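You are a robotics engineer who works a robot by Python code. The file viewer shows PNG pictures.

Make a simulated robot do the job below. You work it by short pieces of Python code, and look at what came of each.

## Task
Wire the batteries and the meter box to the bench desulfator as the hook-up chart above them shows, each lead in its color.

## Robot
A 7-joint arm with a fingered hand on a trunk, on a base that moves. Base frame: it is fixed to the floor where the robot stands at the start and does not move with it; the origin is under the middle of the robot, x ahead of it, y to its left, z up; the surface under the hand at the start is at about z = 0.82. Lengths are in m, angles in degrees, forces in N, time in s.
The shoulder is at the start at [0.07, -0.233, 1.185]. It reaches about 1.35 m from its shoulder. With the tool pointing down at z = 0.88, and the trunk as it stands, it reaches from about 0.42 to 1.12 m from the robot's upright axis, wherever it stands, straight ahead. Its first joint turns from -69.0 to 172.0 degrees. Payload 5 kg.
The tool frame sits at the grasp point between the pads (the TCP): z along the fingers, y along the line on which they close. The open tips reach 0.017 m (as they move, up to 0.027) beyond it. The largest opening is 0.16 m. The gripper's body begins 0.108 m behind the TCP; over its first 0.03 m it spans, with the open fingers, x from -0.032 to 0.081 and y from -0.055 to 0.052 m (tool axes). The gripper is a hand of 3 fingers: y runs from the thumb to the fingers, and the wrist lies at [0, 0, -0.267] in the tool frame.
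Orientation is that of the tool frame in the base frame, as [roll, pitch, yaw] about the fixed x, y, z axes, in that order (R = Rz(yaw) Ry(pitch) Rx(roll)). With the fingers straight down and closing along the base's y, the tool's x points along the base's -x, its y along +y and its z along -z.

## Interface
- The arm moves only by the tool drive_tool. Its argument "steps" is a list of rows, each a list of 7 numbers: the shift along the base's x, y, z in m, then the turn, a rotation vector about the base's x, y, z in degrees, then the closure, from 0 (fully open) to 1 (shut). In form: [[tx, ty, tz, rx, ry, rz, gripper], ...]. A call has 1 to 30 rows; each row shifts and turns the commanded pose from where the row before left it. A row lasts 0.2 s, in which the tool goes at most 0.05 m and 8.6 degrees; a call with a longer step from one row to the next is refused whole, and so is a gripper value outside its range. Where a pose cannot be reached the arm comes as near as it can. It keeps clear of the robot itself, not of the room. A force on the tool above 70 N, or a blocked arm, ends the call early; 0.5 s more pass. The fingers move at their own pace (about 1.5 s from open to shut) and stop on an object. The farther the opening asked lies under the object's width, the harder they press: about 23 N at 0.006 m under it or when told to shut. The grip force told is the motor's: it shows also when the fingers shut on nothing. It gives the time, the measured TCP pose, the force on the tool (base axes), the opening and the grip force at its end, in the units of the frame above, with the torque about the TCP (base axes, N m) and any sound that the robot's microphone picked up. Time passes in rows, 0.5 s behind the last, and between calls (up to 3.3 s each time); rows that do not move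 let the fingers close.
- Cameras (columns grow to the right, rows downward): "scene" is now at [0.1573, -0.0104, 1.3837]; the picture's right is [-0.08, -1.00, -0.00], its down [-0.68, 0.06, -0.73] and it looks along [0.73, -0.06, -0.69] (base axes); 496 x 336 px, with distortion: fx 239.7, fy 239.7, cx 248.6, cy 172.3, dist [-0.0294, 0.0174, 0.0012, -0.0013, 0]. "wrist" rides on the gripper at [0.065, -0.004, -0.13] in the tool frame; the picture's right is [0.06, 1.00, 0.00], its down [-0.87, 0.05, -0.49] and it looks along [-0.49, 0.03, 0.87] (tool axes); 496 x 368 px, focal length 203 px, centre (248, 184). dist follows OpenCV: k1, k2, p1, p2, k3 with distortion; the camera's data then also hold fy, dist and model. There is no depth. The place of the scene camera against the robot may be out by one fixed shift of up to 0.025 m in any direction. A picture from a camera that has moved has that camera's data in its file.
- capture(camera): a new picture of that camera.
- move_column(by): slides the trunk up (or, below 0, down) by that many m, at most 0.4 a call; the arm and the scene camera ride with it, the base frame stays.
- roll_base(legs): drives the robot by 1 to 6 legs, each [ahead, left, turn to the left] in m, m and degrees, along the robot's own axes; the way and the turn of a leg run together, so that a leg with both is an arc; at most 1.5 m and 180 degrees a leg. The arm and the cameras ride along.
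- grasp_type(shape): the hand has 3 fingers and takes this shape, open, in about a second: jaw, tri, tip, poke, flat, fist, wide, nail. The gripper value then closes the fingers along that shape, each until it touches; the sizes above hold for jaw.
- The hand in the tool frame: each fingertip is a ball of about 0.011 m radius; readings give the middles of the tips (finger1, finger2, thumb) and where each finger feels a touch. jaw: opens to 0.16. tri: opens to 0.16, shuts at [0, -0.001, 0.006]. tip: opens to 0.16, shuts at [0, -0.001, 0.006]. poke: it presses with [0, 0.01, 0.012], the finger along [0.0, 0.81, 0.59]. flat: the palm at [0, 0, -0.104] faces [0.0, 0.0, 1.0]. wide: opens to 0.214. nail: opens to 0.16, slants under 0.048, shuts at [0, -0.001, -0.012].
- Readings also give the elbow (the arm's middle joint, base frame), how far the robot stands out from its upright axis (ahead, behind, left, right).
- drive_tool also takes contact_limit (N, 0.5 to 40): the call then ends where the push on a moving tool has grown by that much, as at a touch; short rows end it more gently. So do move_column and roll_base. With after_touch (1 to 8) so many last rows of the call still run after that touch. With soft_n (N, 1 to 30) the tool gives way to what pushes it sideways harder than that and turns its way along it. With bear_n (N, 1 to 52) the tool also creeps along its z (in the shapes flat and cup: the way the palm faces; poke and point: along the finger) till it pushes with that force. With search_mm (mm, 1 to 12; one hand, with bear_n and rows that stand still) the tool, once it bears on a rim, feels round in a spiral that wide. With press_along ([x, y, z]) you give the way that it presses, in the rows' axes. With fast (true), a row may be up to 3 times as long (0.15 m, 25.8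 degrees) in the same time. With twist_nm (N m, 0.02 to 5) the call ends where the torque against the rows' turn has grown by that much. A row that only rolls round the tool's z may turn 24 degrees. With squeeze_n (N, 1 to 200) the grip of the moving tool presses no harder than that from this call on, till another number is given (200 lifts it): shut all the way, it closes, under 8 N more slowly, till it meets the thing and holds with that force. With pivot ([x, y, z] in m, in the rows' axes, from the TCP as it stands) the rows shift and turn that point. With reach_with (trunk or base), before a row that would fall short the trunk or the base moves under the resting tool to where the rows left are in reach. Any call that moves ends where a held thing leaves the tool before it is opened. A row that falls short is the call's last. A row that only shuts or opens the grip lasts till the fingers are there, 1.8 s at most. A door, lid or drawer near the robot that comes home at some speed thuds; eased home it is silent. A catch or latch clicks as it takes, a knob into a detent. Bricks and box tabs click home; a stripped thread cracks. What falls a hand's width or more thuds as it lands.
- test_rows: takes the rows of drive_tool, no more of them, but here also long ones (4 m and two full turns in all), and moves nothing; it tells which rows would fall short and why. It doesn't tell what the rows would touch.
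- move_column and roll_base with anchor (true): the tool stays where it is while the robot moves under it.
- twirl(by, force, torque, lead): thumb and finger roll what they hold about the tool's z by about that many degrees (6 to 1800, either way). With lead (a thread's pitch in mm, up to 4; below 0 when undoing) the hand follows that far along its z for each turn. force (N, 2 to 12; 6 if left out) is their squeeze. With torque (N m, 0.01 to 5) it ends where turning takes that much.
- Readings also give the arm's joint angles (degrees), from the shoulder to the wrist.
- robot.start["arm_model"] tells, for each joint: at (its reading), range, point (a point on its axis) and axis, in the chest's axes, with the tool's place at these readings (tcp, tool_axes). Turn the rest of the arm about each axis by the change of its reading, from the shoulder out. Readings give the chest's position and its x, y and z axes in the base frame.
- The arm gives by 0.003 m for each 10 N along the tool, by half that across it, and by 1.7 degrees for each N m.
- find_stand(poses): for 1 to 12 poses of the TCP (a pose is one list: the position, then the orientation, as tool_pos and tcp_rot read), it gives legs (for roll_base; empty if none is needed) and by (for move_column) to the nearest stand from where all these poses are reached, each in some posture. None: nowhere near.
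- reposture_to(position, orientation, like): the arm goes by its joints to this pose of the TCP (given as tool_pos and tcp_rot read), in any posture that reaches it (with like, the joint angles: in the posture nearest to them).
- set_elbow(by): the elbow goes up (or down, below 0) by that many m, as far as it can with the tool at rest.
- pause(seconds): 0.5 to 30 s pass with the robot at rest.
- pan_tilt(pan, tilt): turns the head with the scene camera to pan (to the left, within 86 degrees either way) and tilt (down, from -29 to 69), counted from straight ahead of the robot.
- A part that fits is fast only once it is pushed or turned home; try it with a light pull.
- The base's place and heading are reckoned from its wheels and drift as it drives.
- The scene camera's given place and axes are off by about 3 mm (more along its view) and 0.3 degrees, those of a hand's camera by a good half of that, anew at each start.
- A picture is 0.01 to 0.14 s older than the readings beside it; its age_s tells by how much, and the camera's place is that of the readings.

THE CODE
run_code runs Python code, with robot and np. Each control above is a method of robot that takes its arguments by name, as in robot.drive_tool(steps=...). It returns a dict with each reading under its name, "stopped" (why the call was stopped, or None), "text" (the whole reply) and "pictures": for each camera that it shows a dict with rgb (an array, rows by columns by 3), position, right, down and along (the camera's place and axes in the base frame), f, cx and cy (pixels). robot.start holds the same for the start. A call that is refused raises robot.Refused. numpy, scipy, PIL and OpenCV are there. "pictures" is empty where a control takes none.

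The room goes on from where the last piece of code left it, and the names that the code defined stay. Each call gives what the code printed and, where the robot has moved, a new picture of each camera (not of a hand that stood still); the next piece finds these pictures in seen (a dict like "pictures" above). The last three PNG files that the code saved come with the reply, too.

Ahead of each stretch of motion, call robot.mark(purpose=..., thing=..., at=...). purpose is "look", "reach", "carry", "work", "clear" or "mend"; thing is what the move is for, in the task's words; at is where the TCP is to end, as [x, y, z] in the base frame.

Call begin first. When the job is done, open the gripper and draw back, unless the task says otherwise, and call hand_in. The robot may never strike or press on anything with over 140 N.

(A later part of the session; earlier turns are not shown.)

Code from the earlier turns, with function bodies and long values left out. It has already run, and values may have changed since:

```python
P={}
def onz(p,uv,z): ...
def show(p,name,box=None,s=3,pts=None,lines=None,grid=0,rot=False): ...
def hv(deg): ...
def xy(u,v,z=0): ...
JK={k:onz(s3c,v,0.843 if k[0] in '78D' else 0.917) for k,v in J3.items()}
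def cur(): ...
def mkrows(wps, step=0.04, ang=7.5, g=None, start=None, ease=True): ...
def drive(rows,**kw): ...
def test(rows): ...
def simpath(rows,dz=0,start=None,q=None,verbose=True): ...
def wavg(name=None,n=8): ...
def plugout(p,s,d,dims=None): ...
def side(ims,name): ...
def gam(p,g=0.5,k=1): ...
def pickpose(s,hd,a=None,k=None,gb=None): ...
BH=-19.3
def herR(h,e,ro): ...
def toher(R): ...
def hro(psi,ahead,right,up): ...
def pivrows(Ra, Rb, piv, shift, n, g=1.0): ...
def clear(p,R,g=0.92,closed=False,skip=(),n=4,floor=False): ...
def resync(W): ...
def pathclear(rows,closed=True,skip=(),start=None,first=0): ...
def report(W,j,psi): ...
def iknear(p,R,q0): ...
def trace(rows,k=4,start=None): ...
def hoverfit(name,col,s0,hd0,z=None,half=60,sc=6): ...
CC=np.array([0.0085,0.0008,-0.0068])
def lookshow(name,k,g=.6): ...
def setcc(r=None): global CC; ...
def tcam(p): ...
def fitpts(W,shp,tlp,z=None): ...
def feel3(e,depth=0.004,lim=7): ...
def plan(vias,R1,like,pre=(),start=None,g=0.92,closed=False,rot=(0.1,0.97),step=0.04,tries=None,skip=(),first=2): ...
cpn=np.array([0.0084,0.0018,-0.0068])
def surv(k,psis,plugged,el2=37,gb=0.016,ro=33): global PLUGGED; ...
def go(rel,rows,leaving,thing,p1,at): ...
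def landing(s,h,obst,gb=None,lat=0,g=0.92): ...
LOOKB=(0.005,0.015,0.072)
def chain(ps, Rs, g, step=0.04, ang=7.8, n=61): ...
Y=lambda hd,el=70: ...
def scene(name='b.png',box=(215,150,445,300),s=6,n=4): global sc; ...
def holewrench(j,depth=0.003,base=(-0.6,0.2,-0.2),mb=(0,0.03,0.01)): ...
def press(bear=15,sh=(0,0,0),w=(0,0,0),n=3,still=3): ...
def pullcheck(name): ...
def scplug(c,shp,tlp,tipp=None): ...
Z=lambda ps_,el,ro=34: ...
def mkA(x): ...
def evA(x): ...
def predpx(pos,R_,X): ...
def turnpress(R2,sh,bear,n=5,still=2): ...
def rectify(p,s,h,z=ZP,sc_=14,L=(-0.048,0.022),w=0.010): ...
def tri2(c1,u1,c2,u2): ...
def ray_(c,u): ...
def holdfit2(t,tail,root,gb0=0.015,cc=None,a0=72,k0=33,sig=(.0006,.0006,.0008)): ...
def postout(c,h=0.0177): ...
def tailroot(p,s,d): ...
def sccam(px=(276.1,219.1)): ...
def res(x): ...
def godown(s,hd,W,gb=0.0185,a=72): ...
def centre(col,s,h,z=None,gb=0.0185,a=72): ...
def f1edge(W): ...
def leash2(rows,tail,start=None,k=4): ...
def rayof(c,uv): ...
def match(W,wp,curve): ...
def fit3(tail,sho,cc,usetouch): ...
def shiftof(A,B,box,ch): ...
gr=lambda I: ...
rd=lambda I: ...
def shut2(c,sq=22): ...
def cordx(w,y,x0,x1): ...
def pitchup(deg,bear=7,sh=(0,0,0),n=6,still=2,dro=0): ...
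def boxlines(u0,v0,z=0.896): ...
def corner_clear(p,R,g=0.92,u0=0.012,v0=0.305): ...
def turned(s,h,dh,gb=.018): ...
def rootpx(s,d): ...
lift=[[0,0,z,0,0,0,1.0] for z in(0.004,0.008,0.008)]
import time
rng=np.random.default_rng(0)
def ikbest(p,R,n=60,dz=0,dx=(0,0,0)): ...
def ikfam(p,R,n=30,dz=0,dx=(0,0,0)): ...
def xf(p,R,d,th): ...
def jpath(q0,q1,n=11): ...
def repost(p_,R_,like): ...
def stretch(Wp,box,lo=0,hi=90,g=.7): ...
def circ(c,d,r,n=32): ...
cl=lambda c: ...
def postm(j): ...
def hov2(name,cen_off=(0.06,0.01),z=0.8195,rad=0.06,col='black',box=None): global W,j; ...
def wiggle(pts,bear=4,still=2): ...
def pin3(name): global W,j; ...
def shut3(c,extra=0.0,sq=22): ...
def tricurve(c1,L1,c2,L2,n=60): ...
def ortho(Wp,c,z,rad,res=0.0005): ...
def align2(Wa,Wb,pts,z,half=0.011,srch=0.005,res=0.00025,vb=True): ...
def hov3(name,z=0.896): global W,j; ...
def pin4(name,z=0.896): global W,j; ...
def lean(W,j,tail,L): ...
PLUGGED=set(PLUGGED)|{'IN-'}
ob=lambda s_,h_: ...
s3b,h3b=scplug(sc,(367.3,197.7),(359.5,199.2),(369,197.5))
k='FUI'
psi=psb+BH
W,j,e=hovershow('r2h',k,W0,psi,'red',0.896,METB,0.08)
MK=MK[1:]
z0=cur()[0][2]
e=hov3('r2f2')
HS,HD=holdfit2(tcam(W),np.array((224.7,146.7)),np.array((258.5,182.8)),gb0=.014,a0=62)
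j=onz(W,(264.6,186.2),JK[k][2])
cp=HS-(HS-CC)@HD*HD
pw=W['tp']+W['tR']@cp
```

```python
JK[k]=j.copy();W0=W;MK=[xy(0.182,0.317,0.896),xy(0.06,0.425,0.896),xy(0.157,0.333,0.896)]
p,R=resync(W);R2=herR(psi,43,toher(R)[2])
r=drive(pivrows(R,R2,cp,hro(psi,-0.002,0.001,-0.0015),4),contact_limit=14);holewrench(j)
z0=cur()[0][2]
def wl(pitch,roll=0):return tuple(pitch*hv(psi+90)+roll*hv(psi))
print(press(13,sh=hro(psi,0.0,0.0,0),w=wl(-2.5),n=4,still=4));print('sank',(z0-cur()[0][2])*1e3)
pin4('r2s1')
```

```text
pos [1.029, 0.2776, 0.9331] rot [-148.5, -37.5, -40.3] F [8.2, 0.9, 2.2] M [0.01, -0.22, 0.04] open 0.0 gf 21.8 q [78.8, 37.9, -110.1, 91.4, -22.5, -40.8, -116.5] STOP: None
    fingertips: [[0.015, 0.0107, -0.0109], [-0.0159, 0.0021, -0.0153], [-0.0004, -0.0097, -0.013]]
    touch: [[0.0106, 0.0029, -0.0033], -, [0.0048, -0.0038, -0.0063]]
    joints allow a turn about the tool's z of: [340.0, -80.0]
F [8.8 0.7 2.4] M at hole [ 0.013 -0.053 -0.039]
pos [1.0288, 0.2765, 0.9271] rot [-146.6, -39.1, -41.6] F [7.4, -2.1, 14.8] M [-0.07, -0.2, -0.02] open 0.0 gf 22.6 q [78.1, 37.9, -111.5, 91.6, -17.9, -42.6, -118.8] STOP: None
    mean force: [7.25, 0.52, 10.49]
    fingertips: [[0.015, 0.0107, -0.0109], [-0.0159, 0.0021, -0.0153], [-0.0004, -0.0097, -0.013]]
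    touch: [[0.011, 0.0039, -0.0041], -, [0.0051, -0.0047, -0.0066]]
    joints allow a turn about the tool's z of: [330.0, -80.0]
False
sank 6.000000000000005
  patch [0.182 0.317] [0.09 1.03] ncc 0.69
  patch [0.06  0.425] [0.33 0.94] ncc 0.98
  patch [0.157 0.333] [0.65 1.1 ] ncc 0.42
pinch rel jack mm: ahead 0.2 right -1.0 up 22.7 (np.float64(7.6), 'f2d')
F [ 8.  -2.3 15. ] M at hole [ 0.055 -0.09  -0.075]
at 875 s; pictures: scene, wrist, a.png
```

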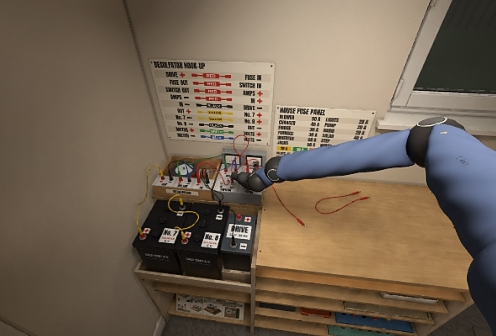

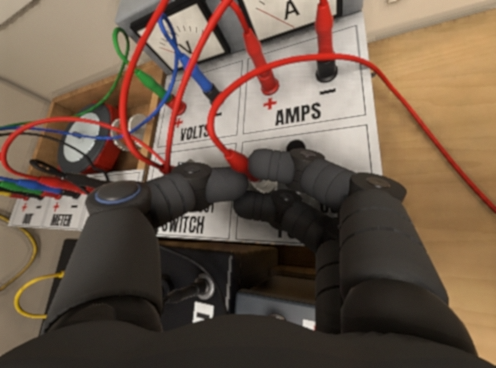

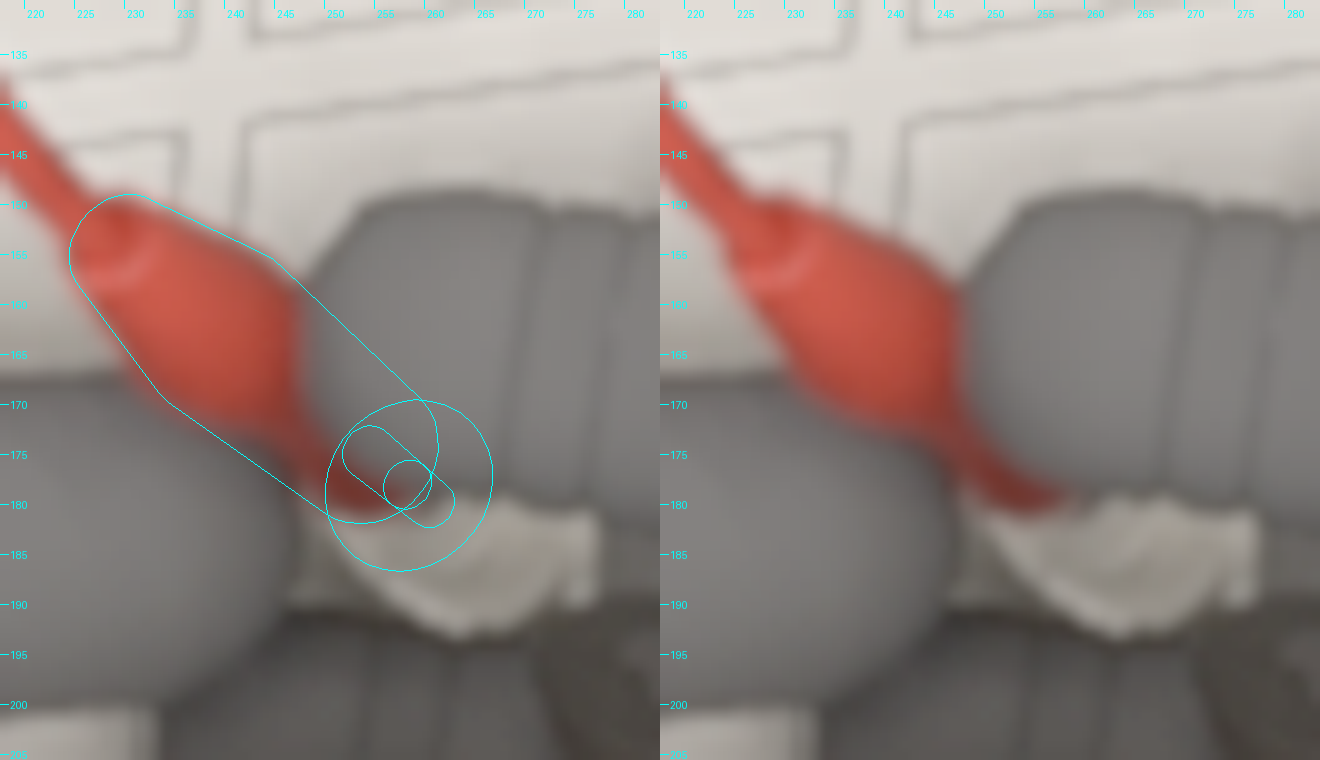

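```python
MK=[xy(0.06,0.425,0.896)];z0=cur()[0][2]
print(press(15,sh=hro(psi,0.002,0.0007,0),w=wl(-3.5),n=4,still=4));print('sank',(z0-cur()[0][2])*1e3)
pin4('r2s2');p,R=cur();print(clear(p,R,closed=True,skip=(k,)),toher(R))
```

```text
pos [1.0281, 0.2758, 0.9213] rot [-143.4, -41.3, -43.9] F [4.0, 0.8, 8.5] M [-0.02, -0.09, 0.04] open 0.0 gf 21.7 q [77.3, 38.0, -113.6, 91.9, -10.5, -44.6, -122.3] STOP: None
    mean force: [4.32, 0.66, 10.93]
    fingertips: [[0.0143, 0.0097, -0.0117], [-0.0159, 0.0021, -0.0153], [-0.0004, -0.0097, -0.013]]
    touch: [[0.0123, 0.0041, -0.0054], -, [0.0051, -0.0043, -0.0064]]
    joints allow a turn about the tool's z of: [320.0, -70.0]
    heard: snap
True
sank 5.800000000000027
  patch [0.06  0.425] [0.4  0.39] ncc 0.98
pinch rel jack mm: ahead -1.2 right -0.5 up 16.9 (np.float64(4.8), 'f2d')
F [4.6 0.6 8.7] M at hole [ 0.023 -0.06   0.003]
[('boxes', (0.0044, 'f2m')), ('FUO', (0.0061, 'f1m')), ('SWOplug', (0.0165, 'thm')), ('fuse', (0.0166, 'f1d'))] [ 4.4727 37.0943 34.1635]
at 877 s; pictures: scene, wrist, a.png
```

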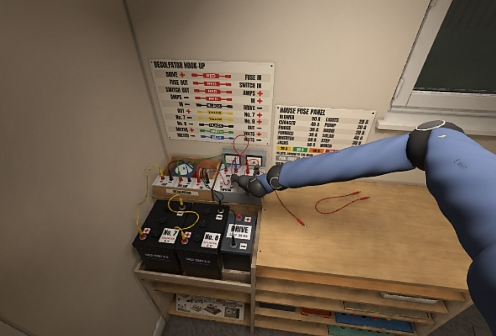

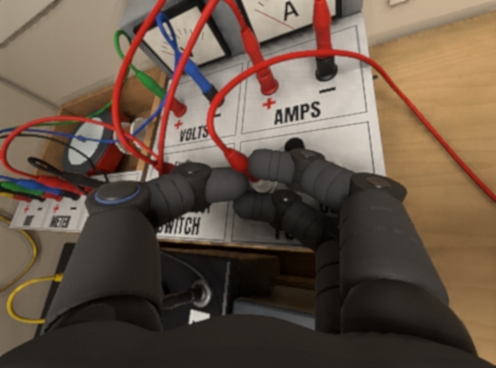

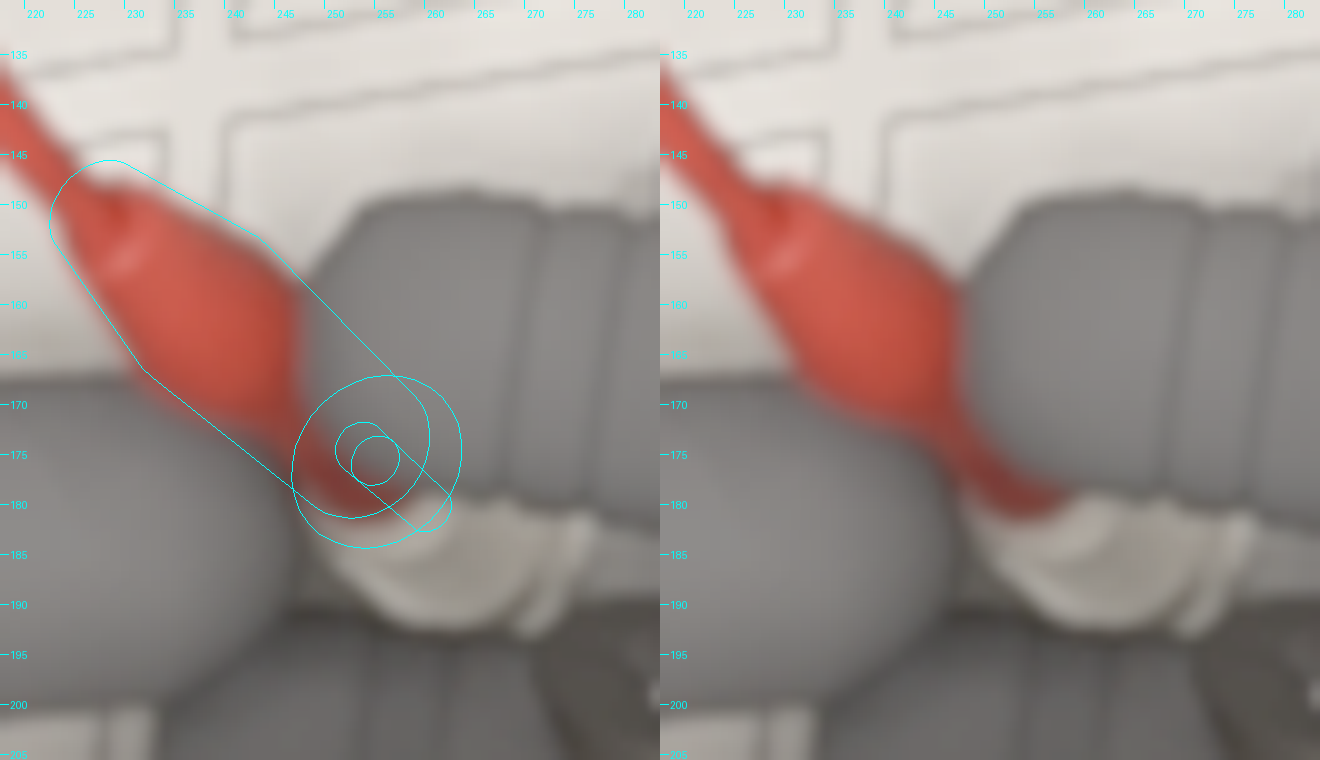

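```python
pullcheck('FUSE IN');PLUGGED=set(PLUGGED)|{'FUI'};JK[k]=j.copy()
sc=scene('b.png',(262,180,332,240),15,20)
```

```text
pull: F0 0.1 rose 0.3 mm F [3.7, 1.1, 0.7] [] stopped in row 3: 
noise 0.7357987187253252
at 880 s; pictures: scene, wrist, b.png
```

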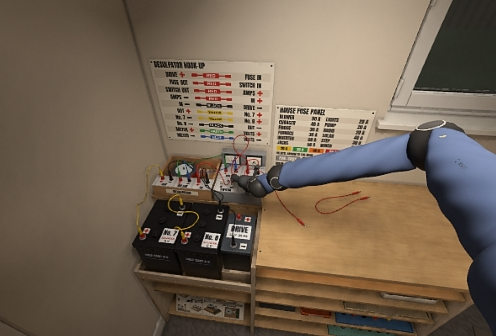

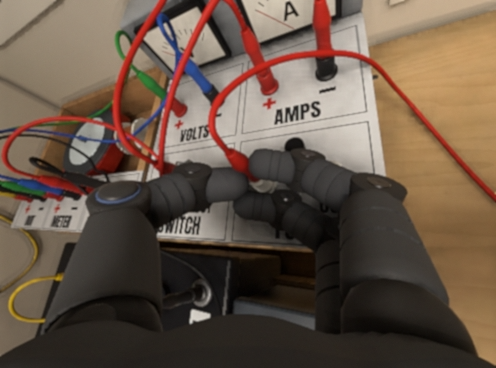

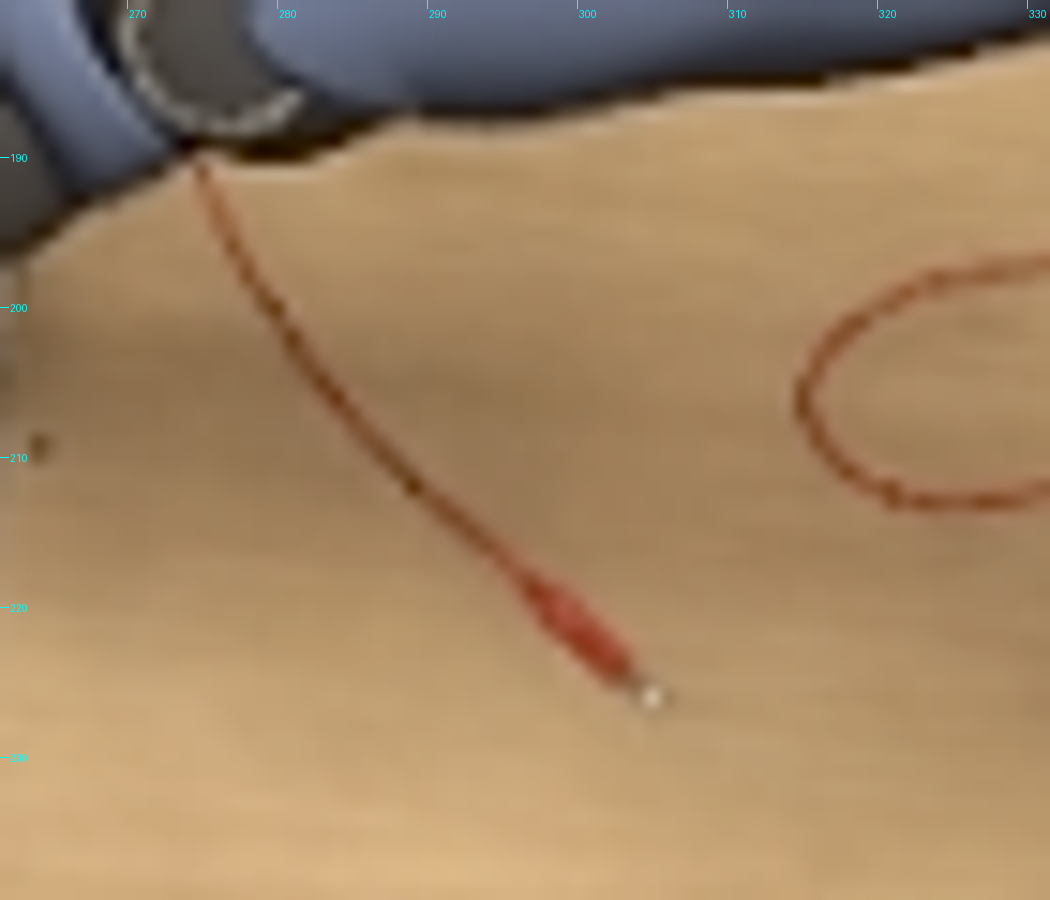

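```python
s1,h1=scplug(sc,(303.2,224.6),(296.3,218.2),(305.5,226.3))
W=wavg('r2end',6)
side([show(gam(P['r2h'],.8),None,(190,60,496,260),3,grid=20)],'a.png')
side([show(gam(W,.8),None,(190,30,496,230),3,grid=20)],'b.png')
AR=tricurve(W,[(212,120),(220,95),(245,70),(290,55),(340,51),(375,63),(410,103),(450,152),(490,197)],P['r2f1'],[(215,125),(214,105),(230,88),(270,80),(320,80),(360,88),(395,115),(440,162),(490,205)])
surv('FUO',[20,25,30,35,40],PLUGGED,el2=38,gb=0.016)
```

```text
[-0.179  0.212  0.826] hd -137 len 44
(212, 120) [0.074 0.335 1.004] 0.2 [219. 100.]
(220, 95) [0.074 0.347 1.002] 0.2 [230.  88.]
(245, 70) [0.073 0.37  0.989] 0.0 [257.  83.]
(290, 55) [0.059 0.392 0.971] 0.3 [297.  80.]
(340, 51) [0.034 0.425 0.935] 0.1 [348.  86.]
(375, 63) [-0.03   0.62   0.718] 0.1 [396. 116.]
(410, 103) [ 0.466 -0.609  2.362] 0.1 [454. 174.]
(450, 152) [0.02  0.322 0.991] 3.7 [395. 115.]
(490, 197) [0.022 0.308 1.003] 4.0 [395. 115.]
FUO 20 | entry boxes:6(f2m) FUIplug:12(thm) fuse:26(f2n) | home boxes:4(f2m) FUIplug:6(thm) fuse:22(thn) | open boxes:-2(f2m) FUIplug:3(thm)
FUO 25 | entry boxes:6(f2m) FUIplug:15(thm) fuse:27(f2n) | home boxes:4(f2m) FUIplug:9(thm) fuse:23(thn) | open boxes:-2(f2m) FUIplug:6(thm)
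FUO 30 | entry boxes:6(f2m) FUIplug:18(thm) fuse:29(f2n) | home boxes:4(f2m) FUIplug:12(thm) fuse:24(thn) | open boxes:-2(f2m) FUIplug:9(thm)
FUO 35 | entry boxes:6(f2m) FUIplug:21(thm) fuse:30(f2n) | home boxes:4(f2m) FUIplug:15(thm) fuse:25(thn) | open boxes:-2(f2m) FUIplug:13(thm)
FUO 40 | entry boxes:6(f2m) FUIplug:24(thm) fuse:31(f2n) | home boxes:4(f2m) FUIplug:18(thm) fuse:26(thn) | open boxes:-2(f2m) FUIplug:16(thm)
at 880 s; pictures: a.png, b.png
```

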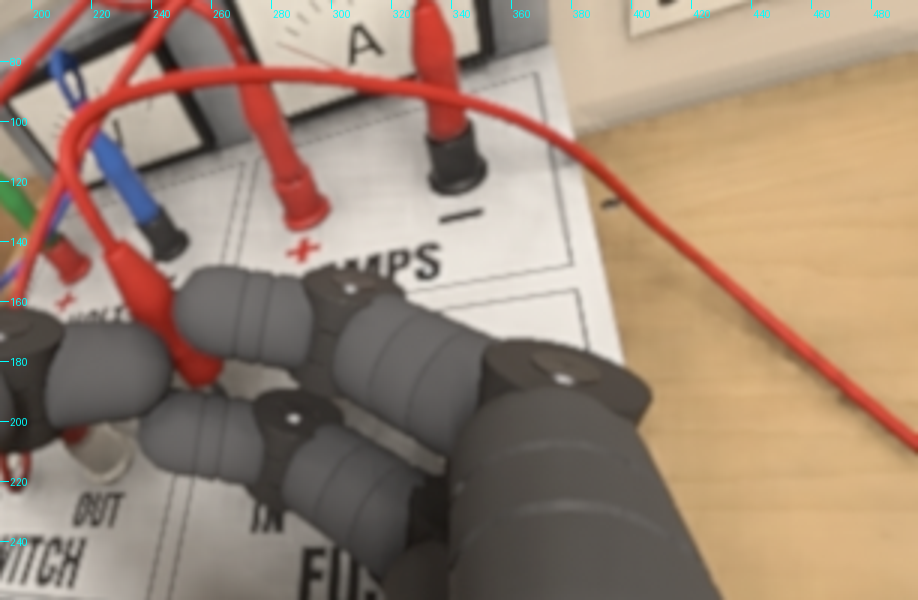

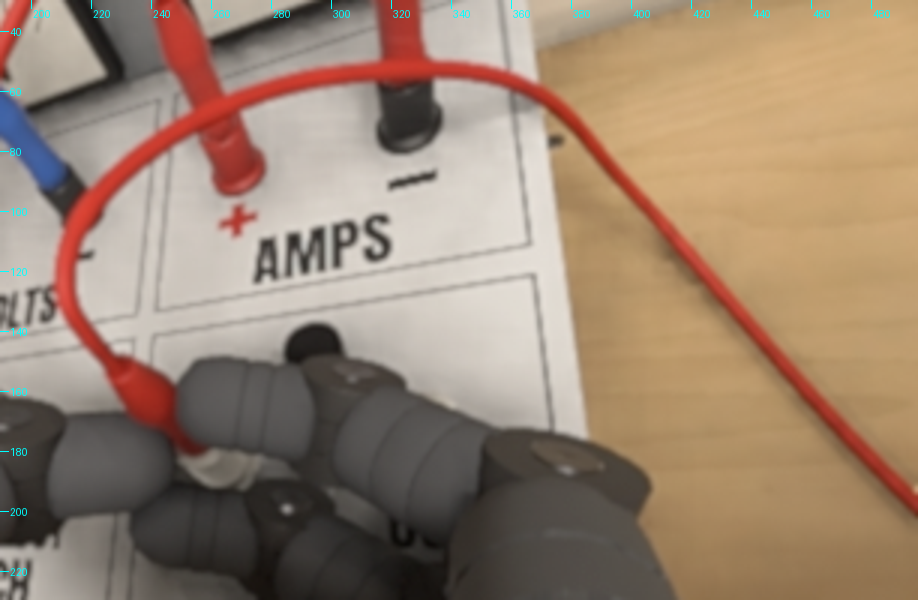

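```python
s,h=s3b+np.array([-0.005,0.002,0]),h3b;pp,Rp=pickpose(s,h,a=70,gb=.018);at=pp+[0,0,0.04]-0.008*hv(h)
like=[60,55,-80,50,-60,-30,150];print(iknear(pp,Rp,like),clear(pp,Rp))
p,R=cur();p1=p+hro(toher(R)[0],-0.016,0,0.024)
rel=[[0,0,0,0,0,0,0.965]]+mkrows([(p1,R,0.955)],step=0.012,ease=False)
for x in rel[1:]:x[6]=0.955
rel[1][6]=0.965
print(pathclear(rel,False,('FUI',),(p,R),0)[1])
vias=[xy(0.06,0.28,0.995),xy(-0.03,0.25,1.06),xy(-0.2,0.27,1.05),xy(-0.38,0.35,0.97),at]
rows=plan(vias,Rp,like,pre=rel,start=(p1,R),rot=(0.08,0.97));trace(rows,4,(p1,R))
```

```text
(array([ 66.0257,  47.283 , -86.0509,  44.5279, -67.2982, -21.5563, 121.6552]), np.float64(5.021687412306071e-16)) [('Bwall', (0.0677, 'f1p')), ('boxes', (0.3784, 'cam')), ('meters', (0.3833, 'cam')), ('A-', (0.4086, 'cam'))]
('boxes', (-0.0008, 'f2m'))
bulge [0 0 0] rows 38 q [  78.   48. -109.   52.  -65.  -10.  133.] err 0.000 margin 16 clear 70
21 every row is in reach
fingertips at the last pose, as now bent (base frame): [[0.902, -0.293, 0.873], [0.878, -0.309, 0.883], [0.877, -0.292, 0.875]]
   3 [0.04 0.27 1.02] head 21 el 39 roll 48
   7 [-0.03  0.25  1.06] head 14 el 43 roll 74
   11 [-0.1   0.25  1.06] head 6 el 47 roll 98
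   15 [-0.17  0.26  1.05] head -2 el 51 roll 121
   19 [-0.23  0.28  1.04] head -11 el 55 roll 144
   23 [-0.28  0.3   1.02] head -22 el 59 roll 164
   27 [-0.34  0.33  0.99] head -34 el 63 roll -177
   31 [-0.4   0.36  0.96] head -48 el 67 roll -160
   35 [-0.46  0.39  0.9 ] head -66 el 69 roll -147
   37 [-0.49  0.41  0.86] head -70 el 70 roll -144
at 880 s; pictures: scene, wrist
```

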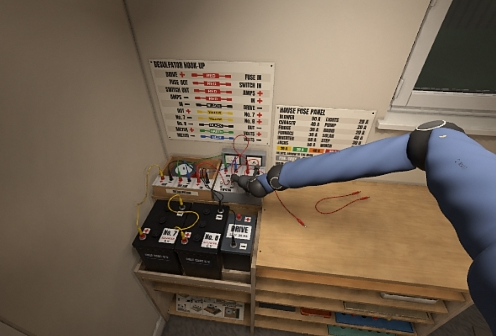

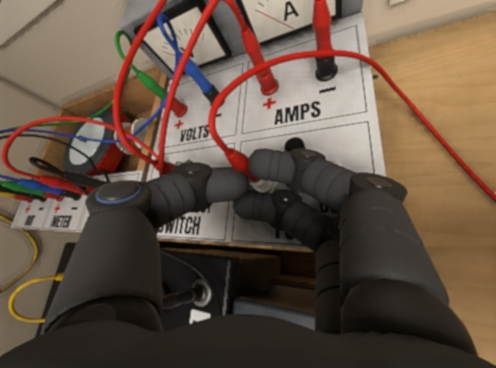

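```python
r=go(rel,rows,"red plug in FUSE IN","red lead for FUSE OUT, first plug",p1,pp)
W,s,h=hoverfit('r3a','red',s,h)
sc=scene('b.png',(205,130,320,240),8,10)
```

```text
pos [1.0111, 0.2765, 0.9439] rot [-143.3, -41.2, -43.9] F [0.1, 0.3, 0.8] M [-0.01, 0.0, 0.02] open 0.0075 gf 0.0 q [78.5, 40.0, -112.7, 96.0, -12.7, -46.4, -121.4] STOP: None
    fingertips: [[0.015, 0.0146, -0.0124], [-0.0144, 0.0136, -0.0119], [-0.0004, -0.0162, -0.0126]]
    joints allow a turn about the tool's z of: [330.0, -70.0]
pos [0.8678, -0.1668, 0.9785] rot [174.6, 24.9, 107.5] F [-0.8, -1.0, 0.6] M [0.03, 0.01, 0.0] open 0.0118 gf 0.1 q [71.1, 59.1, -82.0, 86.2, -78.5, -34.7, 96.1] STOP: None
    fingertips: [[0.0151, 0.0174, -0.0122], [-0.0149, 0.0166, -0.0123], [-0.0003, -0.0182, -0.013]]
    joints allow a turn about the tool's z of: [80.0, -280.0]
pos [0.886, -0.3032, 0.8627] rot [168.1, 16.4, 53.0] F [0.2, -0.1, 0.1] M [0.01, 0.01, -0.03] open 0.0118 gf 0.1 q [67.3, 50.1, -82.5, 51.1, -72.5, -25.4, 124.4] STOP: None
    fingertips: [[0.0151, 0.0174, -0.0122], [-0.0149, 0.0166, -0.0123], [-0.0003, -0.0182, -0.013]]
    joints allow a turn about the tool's z of: [60.0, -320.0]
fit [ 0.8925 -0.3165  0.8255] [-0.501  0.417  0.826] hd -86.3 (bench -67.0) e 0.091
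noise 0.7067023739028299
at 891 s; pictures: scene, wrist, a.png, b.png
```

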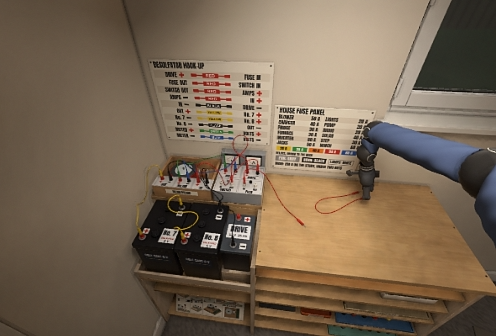

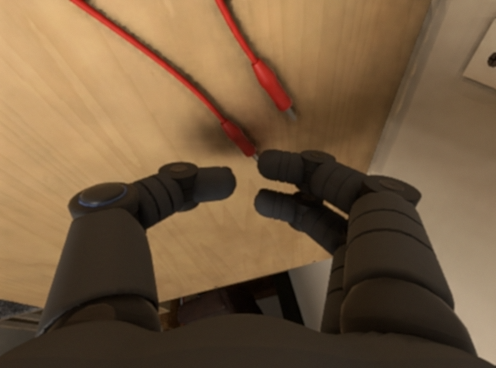

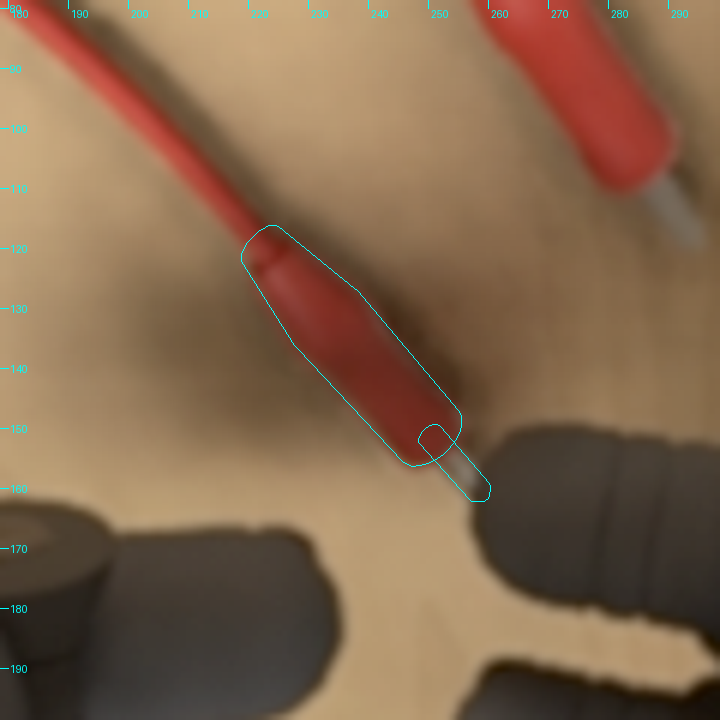

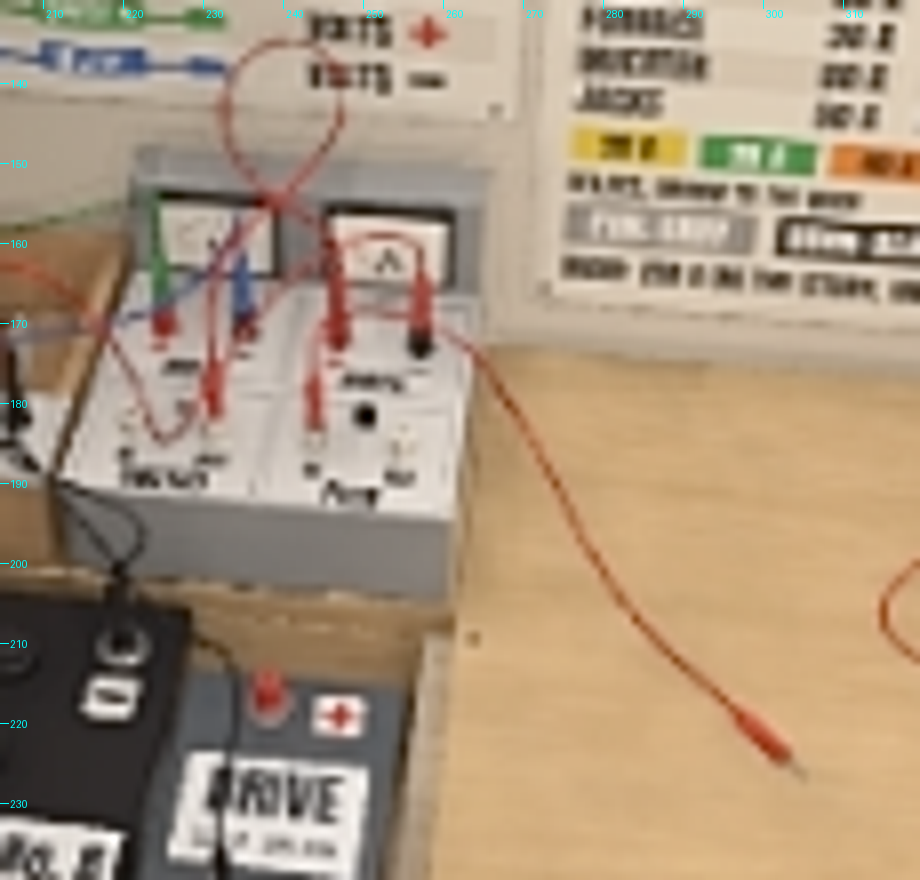

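```python
sN,hN=fitpts(W,(285.5,106),(256,62));print(landing(s,h,ob(sN,hN),gb=.018))
godown(s,h,W,gb=.018,a=70)
W,s,h,c=centre('red',s,h,gb=.018,a=70)
side([show(gam(W,.6),None,(205,110,305,210),11,grid=10,lines=list(plugout(W,s,hv(h))))],'a.png')
```

```text
fitpts [-0.467  0.451  0.826] bench hd -63.1 length 39.6
[(np.float64(9.5), 'f1m'), (np.float64(8.2), 'f1d'), (np.float64(27.6), 'f1d')]
pos [0.8853, -0.306, 0.8238] rot [167.9, 15.8, 55.7] F [-0.4, -0.3, 1.6] M [0.01, 0.03, 0.0] open 0.013 gf 0.0 q [64.6, 49.4, -82.6, 49.0, -67.5, -24.4, 119.7] STOP: stopped in row 10: the force on the tool changed by as much as was asked; the commanded pose now lies on the row's line, as far along as the tool got
    fingertips: [[0.0151, 0.0174, -0.0122], [-0.0149, 0.0166, -0.0123], [-0.0003, -0.0182, -0.013]]
    touch: [-, -, [0.0072, -0.0202, -0.0028]]
    joints allow a turn about the tool's z of: [60.0, -320.0]
    stopped in row 10: the force on the tool changed by as much as was asked; the commanded pose now lies on the row's line, as far along as the tool got
    f1 z 0.8347 
    f2 z 0.8428 
    th z 0.8324 ('touch rel', array([ 0.0026,  0.0035, -0.012 ]), 'z 0.8204')
off target [-0.0022  0.0028  0.0006]
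plug moved [-0.4  1.   0. ] -0.6 e 0.134 correction along 1.8 left 1.6 z -0.8
at 894 s; pictures: scene, wrist, a.png
```

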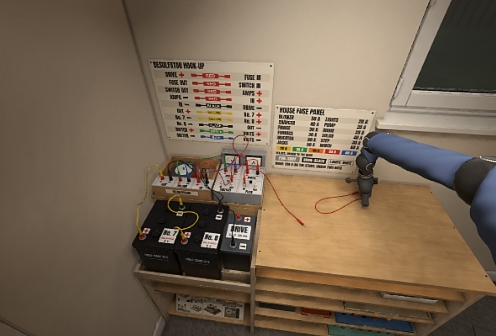

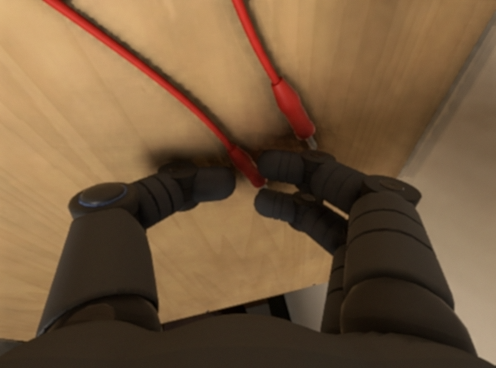

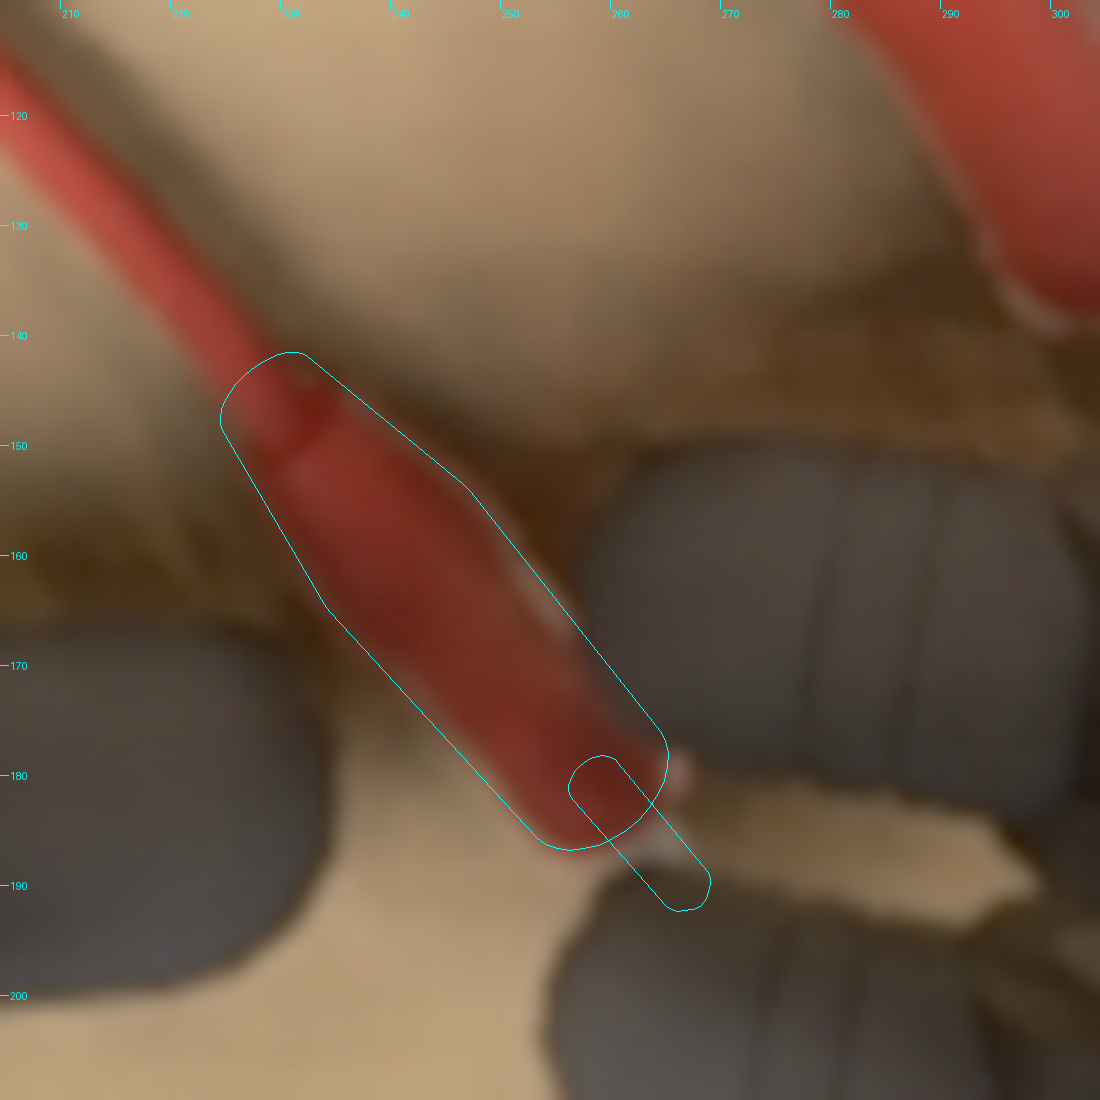

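```python
r=shut3(0.002*hv(h)+0.0016*hv(h+90),0.0004)
W=wavg('r3b',10)
side([show(gam(W,.6),None,(215,125,305,205),12,grid=5)],'a.png')
```

```text
pos [0.8882, -0.3092, 0.8215] rot [167.8, 15.6, 55.5] F [0.5, -0.7, 5.1] M [0.08, -0.08, -0.07] open 0.0003 gf 22.1 q [64.5, 48.9, -82.5, 47.8, -66.9, -24.1, 119.0] STOP: None
    mean force: [0.5, -0.45, 4.89]
    fingertips: [[0.0154, 0.0128, -0.0127], [-0.0153, 0.0039, -0.0156], [0.0009, -0.0091, -0.0153]]
    touch: [[0.0143, 0.0067, -0.0072], -, [0.0051, -0.0018, -0.0085]]
    joints allow a turn about the tool's z of: [320.0, -320.0]
    f1 z 0.8319 ('touch rel', array([-0.0056,  0.0004, -0.0061]), 'z 0.8258')
    f2 z 0.8411 
    th z 0.8338 ('touch rel', array([ 0.0086, -0.0027, -0.006 ]), 'z 0.8278')
GAP 0.0219
at 895 s; pictures: scene, wrist, a.png
```

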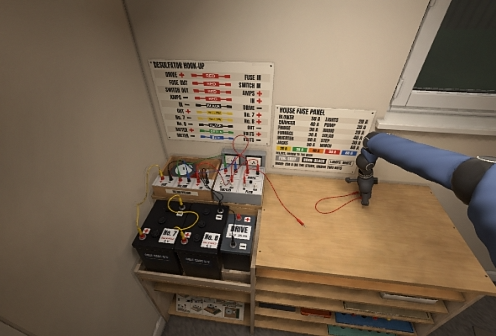

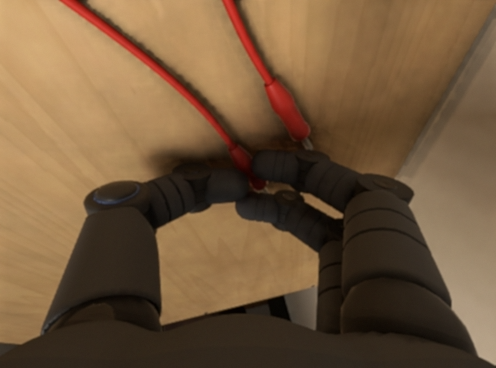

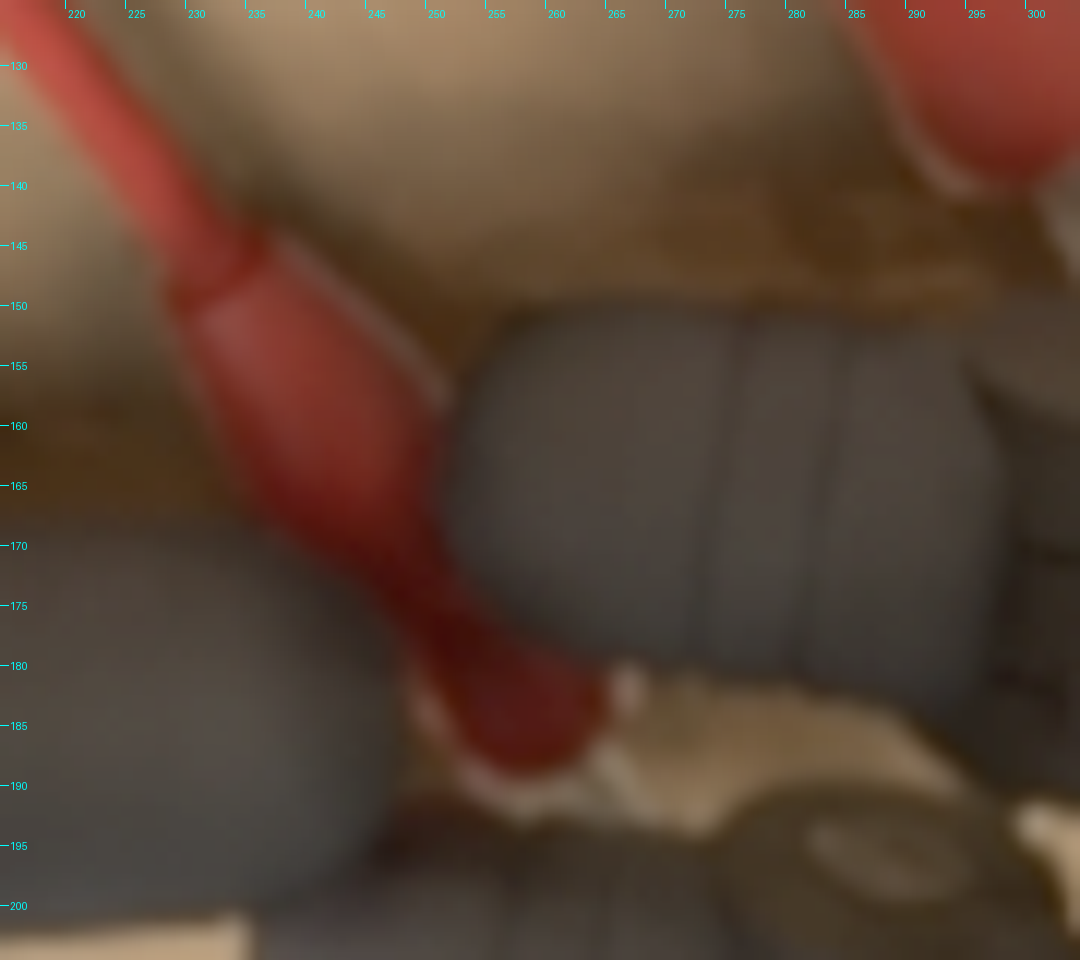

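```python
k='FUO';psb=30;psi=psb+BH;Rl=herR(psi,21,34);pl=JK[k]+[0,0,0.032]-Rl@cpn+hro(psi,*LOOKB)
p,R=cur();p1=p+[0,0,0.02];q=simpath(lift,verbose=False)[0]
t0=time.time();out=[]
while time.time()-t0<45:
    y1=rng.uniform(-50,-10);y2=rng.uniform(20,70);a0=rng.uniform(-85,-55);e0=rng.uniform(75,92);a1=rng.uniform(-45,-15);e1=rng.uniform(50,72);a3=rng.uniform(0,25);e3=rng.uniform(28,45)
    ps2=[p1,xy(-0.44,0.37,0.96),xy(-0.34,0.33,1.08),xy(-0.21,0.31,1.135),xy(-0.09,0.315,1.125),xy(0.0,0.335,1.085),pl]
    Rs2=[R,Y(y1,73),Y(y2,80),Z(a0,e0,38),Z(a1,e1,42),Z(a3,e3,38),Rl]
    r_=chain(ps2,Rs2,1.0,ang=8.2);q2,w=simpath(r_,start=(p1,R),q=q,verbose=False)
    out.append((-1000*w[0]+min(w[1],12)-0.4*len(r_),np.round([y1,y2,a0,e0,a1,e1,a3,e3]),len(r_),np.round(q2),np.round(w,3),r_))
out.sort(key=lambda x:-x[0]);print(len(out))
for o in out[:4]:print(o[:5])
rows=out[0][5];test(lift+rows);print(pathclear(rows,True,(),(p1,R),0)[1]);leash2(lift+rows,sN-0.04*hv(hN))
```

```text
213
(np.float64(-3.2000000000005926), array([-38.,  41., -76.,  92., -28.,  69.,   9.,  36.]), 38, array([  79.,   47., -120.,   98.,   19.,  -39., -145.]), array([ 0.   , 13.549]))
(np.float64(-3.2000000000006565), array([-14.,  24., -60.,  86., -28.,  60.,  14.,  29.]), 38, array([  79.,   47., -120.,   98.,   20.,  -39., -145.]), array([ 0.   , 12.742]))
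(np.float64(-3.200000000000667), array([-38.,  60., -82.,  92., -27.,  57.,   1.,  30.]), 38, array([  81.,   47., -122.,   97.,   20.,  -40., -143.]), array([ 0.   , 12.445]))
(np.float64(-3.200000000000676), array([-28.,  40., -68.,  89., -19.,  51.,  10.,  30.]), 38, array([  80.,   47., -121.,   97.,   20.,  -39., -144.]), array([ 0.   , 12.784]))
21 every row is in reach
fingertips at the last pose, as now bent (base frame): [[1.015, 0.193, 1.018], [1.001, 0.214, 1.0], [1.008, 0.218, 1.018]]
('FUIplug', (0.0619, 'f2d'))
free tail path [[-0.42, 0.42], [-0.35, 0.39], [-0.29, 0.37], [-0.25, 0.36]] [[-0.23, 0.35]]
at 895 s; pictures: scene, wrist
```

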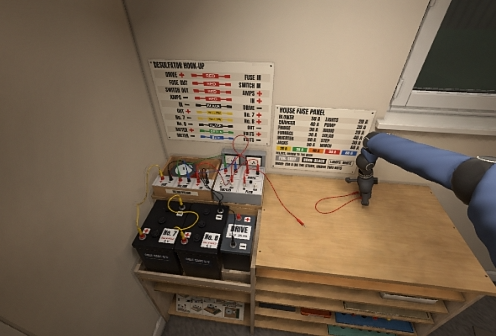

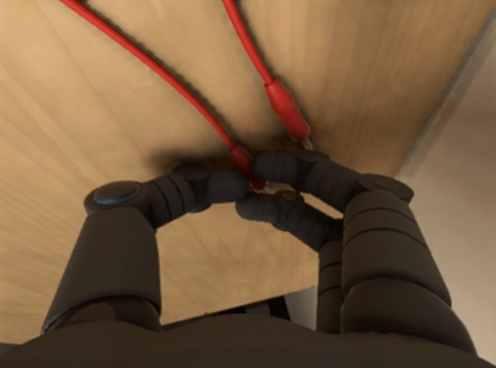

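```python
robot.mark(purpose="carry", thing="red lead to FUSE OUT", at=list(map(float,JK[k]+[0,0,0.03])))
r=drive(lift+rows)
W=lookshow('r3look',k,g=.7)
sc=scene('b.png',(215,140,345,240),8,10)
```

```text
pos [0.9257, 0.0924, 1.1235] rot [-168.3, -12.5, -95.1] F [-0.7, -0.9, -0.8] M [0.06, 0.04, -0.01] open 0.0002 gf 9.6 q [109.8, 37.2, -124.1, 92.5, -71.9, -2.3, -33.3] STOP: None
    fingertips: [[0.0142, 0.0114, -0.0107], [-0.0149, 0.0036, -0.0134], [-0.0003, -0.0097, -0.0129]]
    touch: [[0.0116, 0.0051, -0.0078], -, [0.0047, -0.0028, -0.007]]
    joints allow a turn about the tool's z of: [210.0, -140.0]
pos [1.0224, 0.2126, 1.0067] rot [-125.4, -50.8, -50.6] F [0.9, 0.5, -0.1] M [-0.01, -0.02, 0.0] open 0.0002 gf 9.9 q [83.0, 45.8, -126.1, 98.2, 21.0, -40.7, -142.1] STOP: None
    fingertips: [[0.0148, 0.0105, -0.0112], [-0.0149, 0.0036, -0.0134], [0.0003, -0.0094, -0.013]]
    touch: [[0.0113, 0.0052, -0.0077], -, [0.0041, -0.0031, -0.0081]]
    joints allow a turn about the tool's z of: [360.0, -40.0]
jack predicted [281.3354 235.2559]
noise 0.7058601444856132
at 906 s; pictures: scene, wrist, a.png, b.png
```

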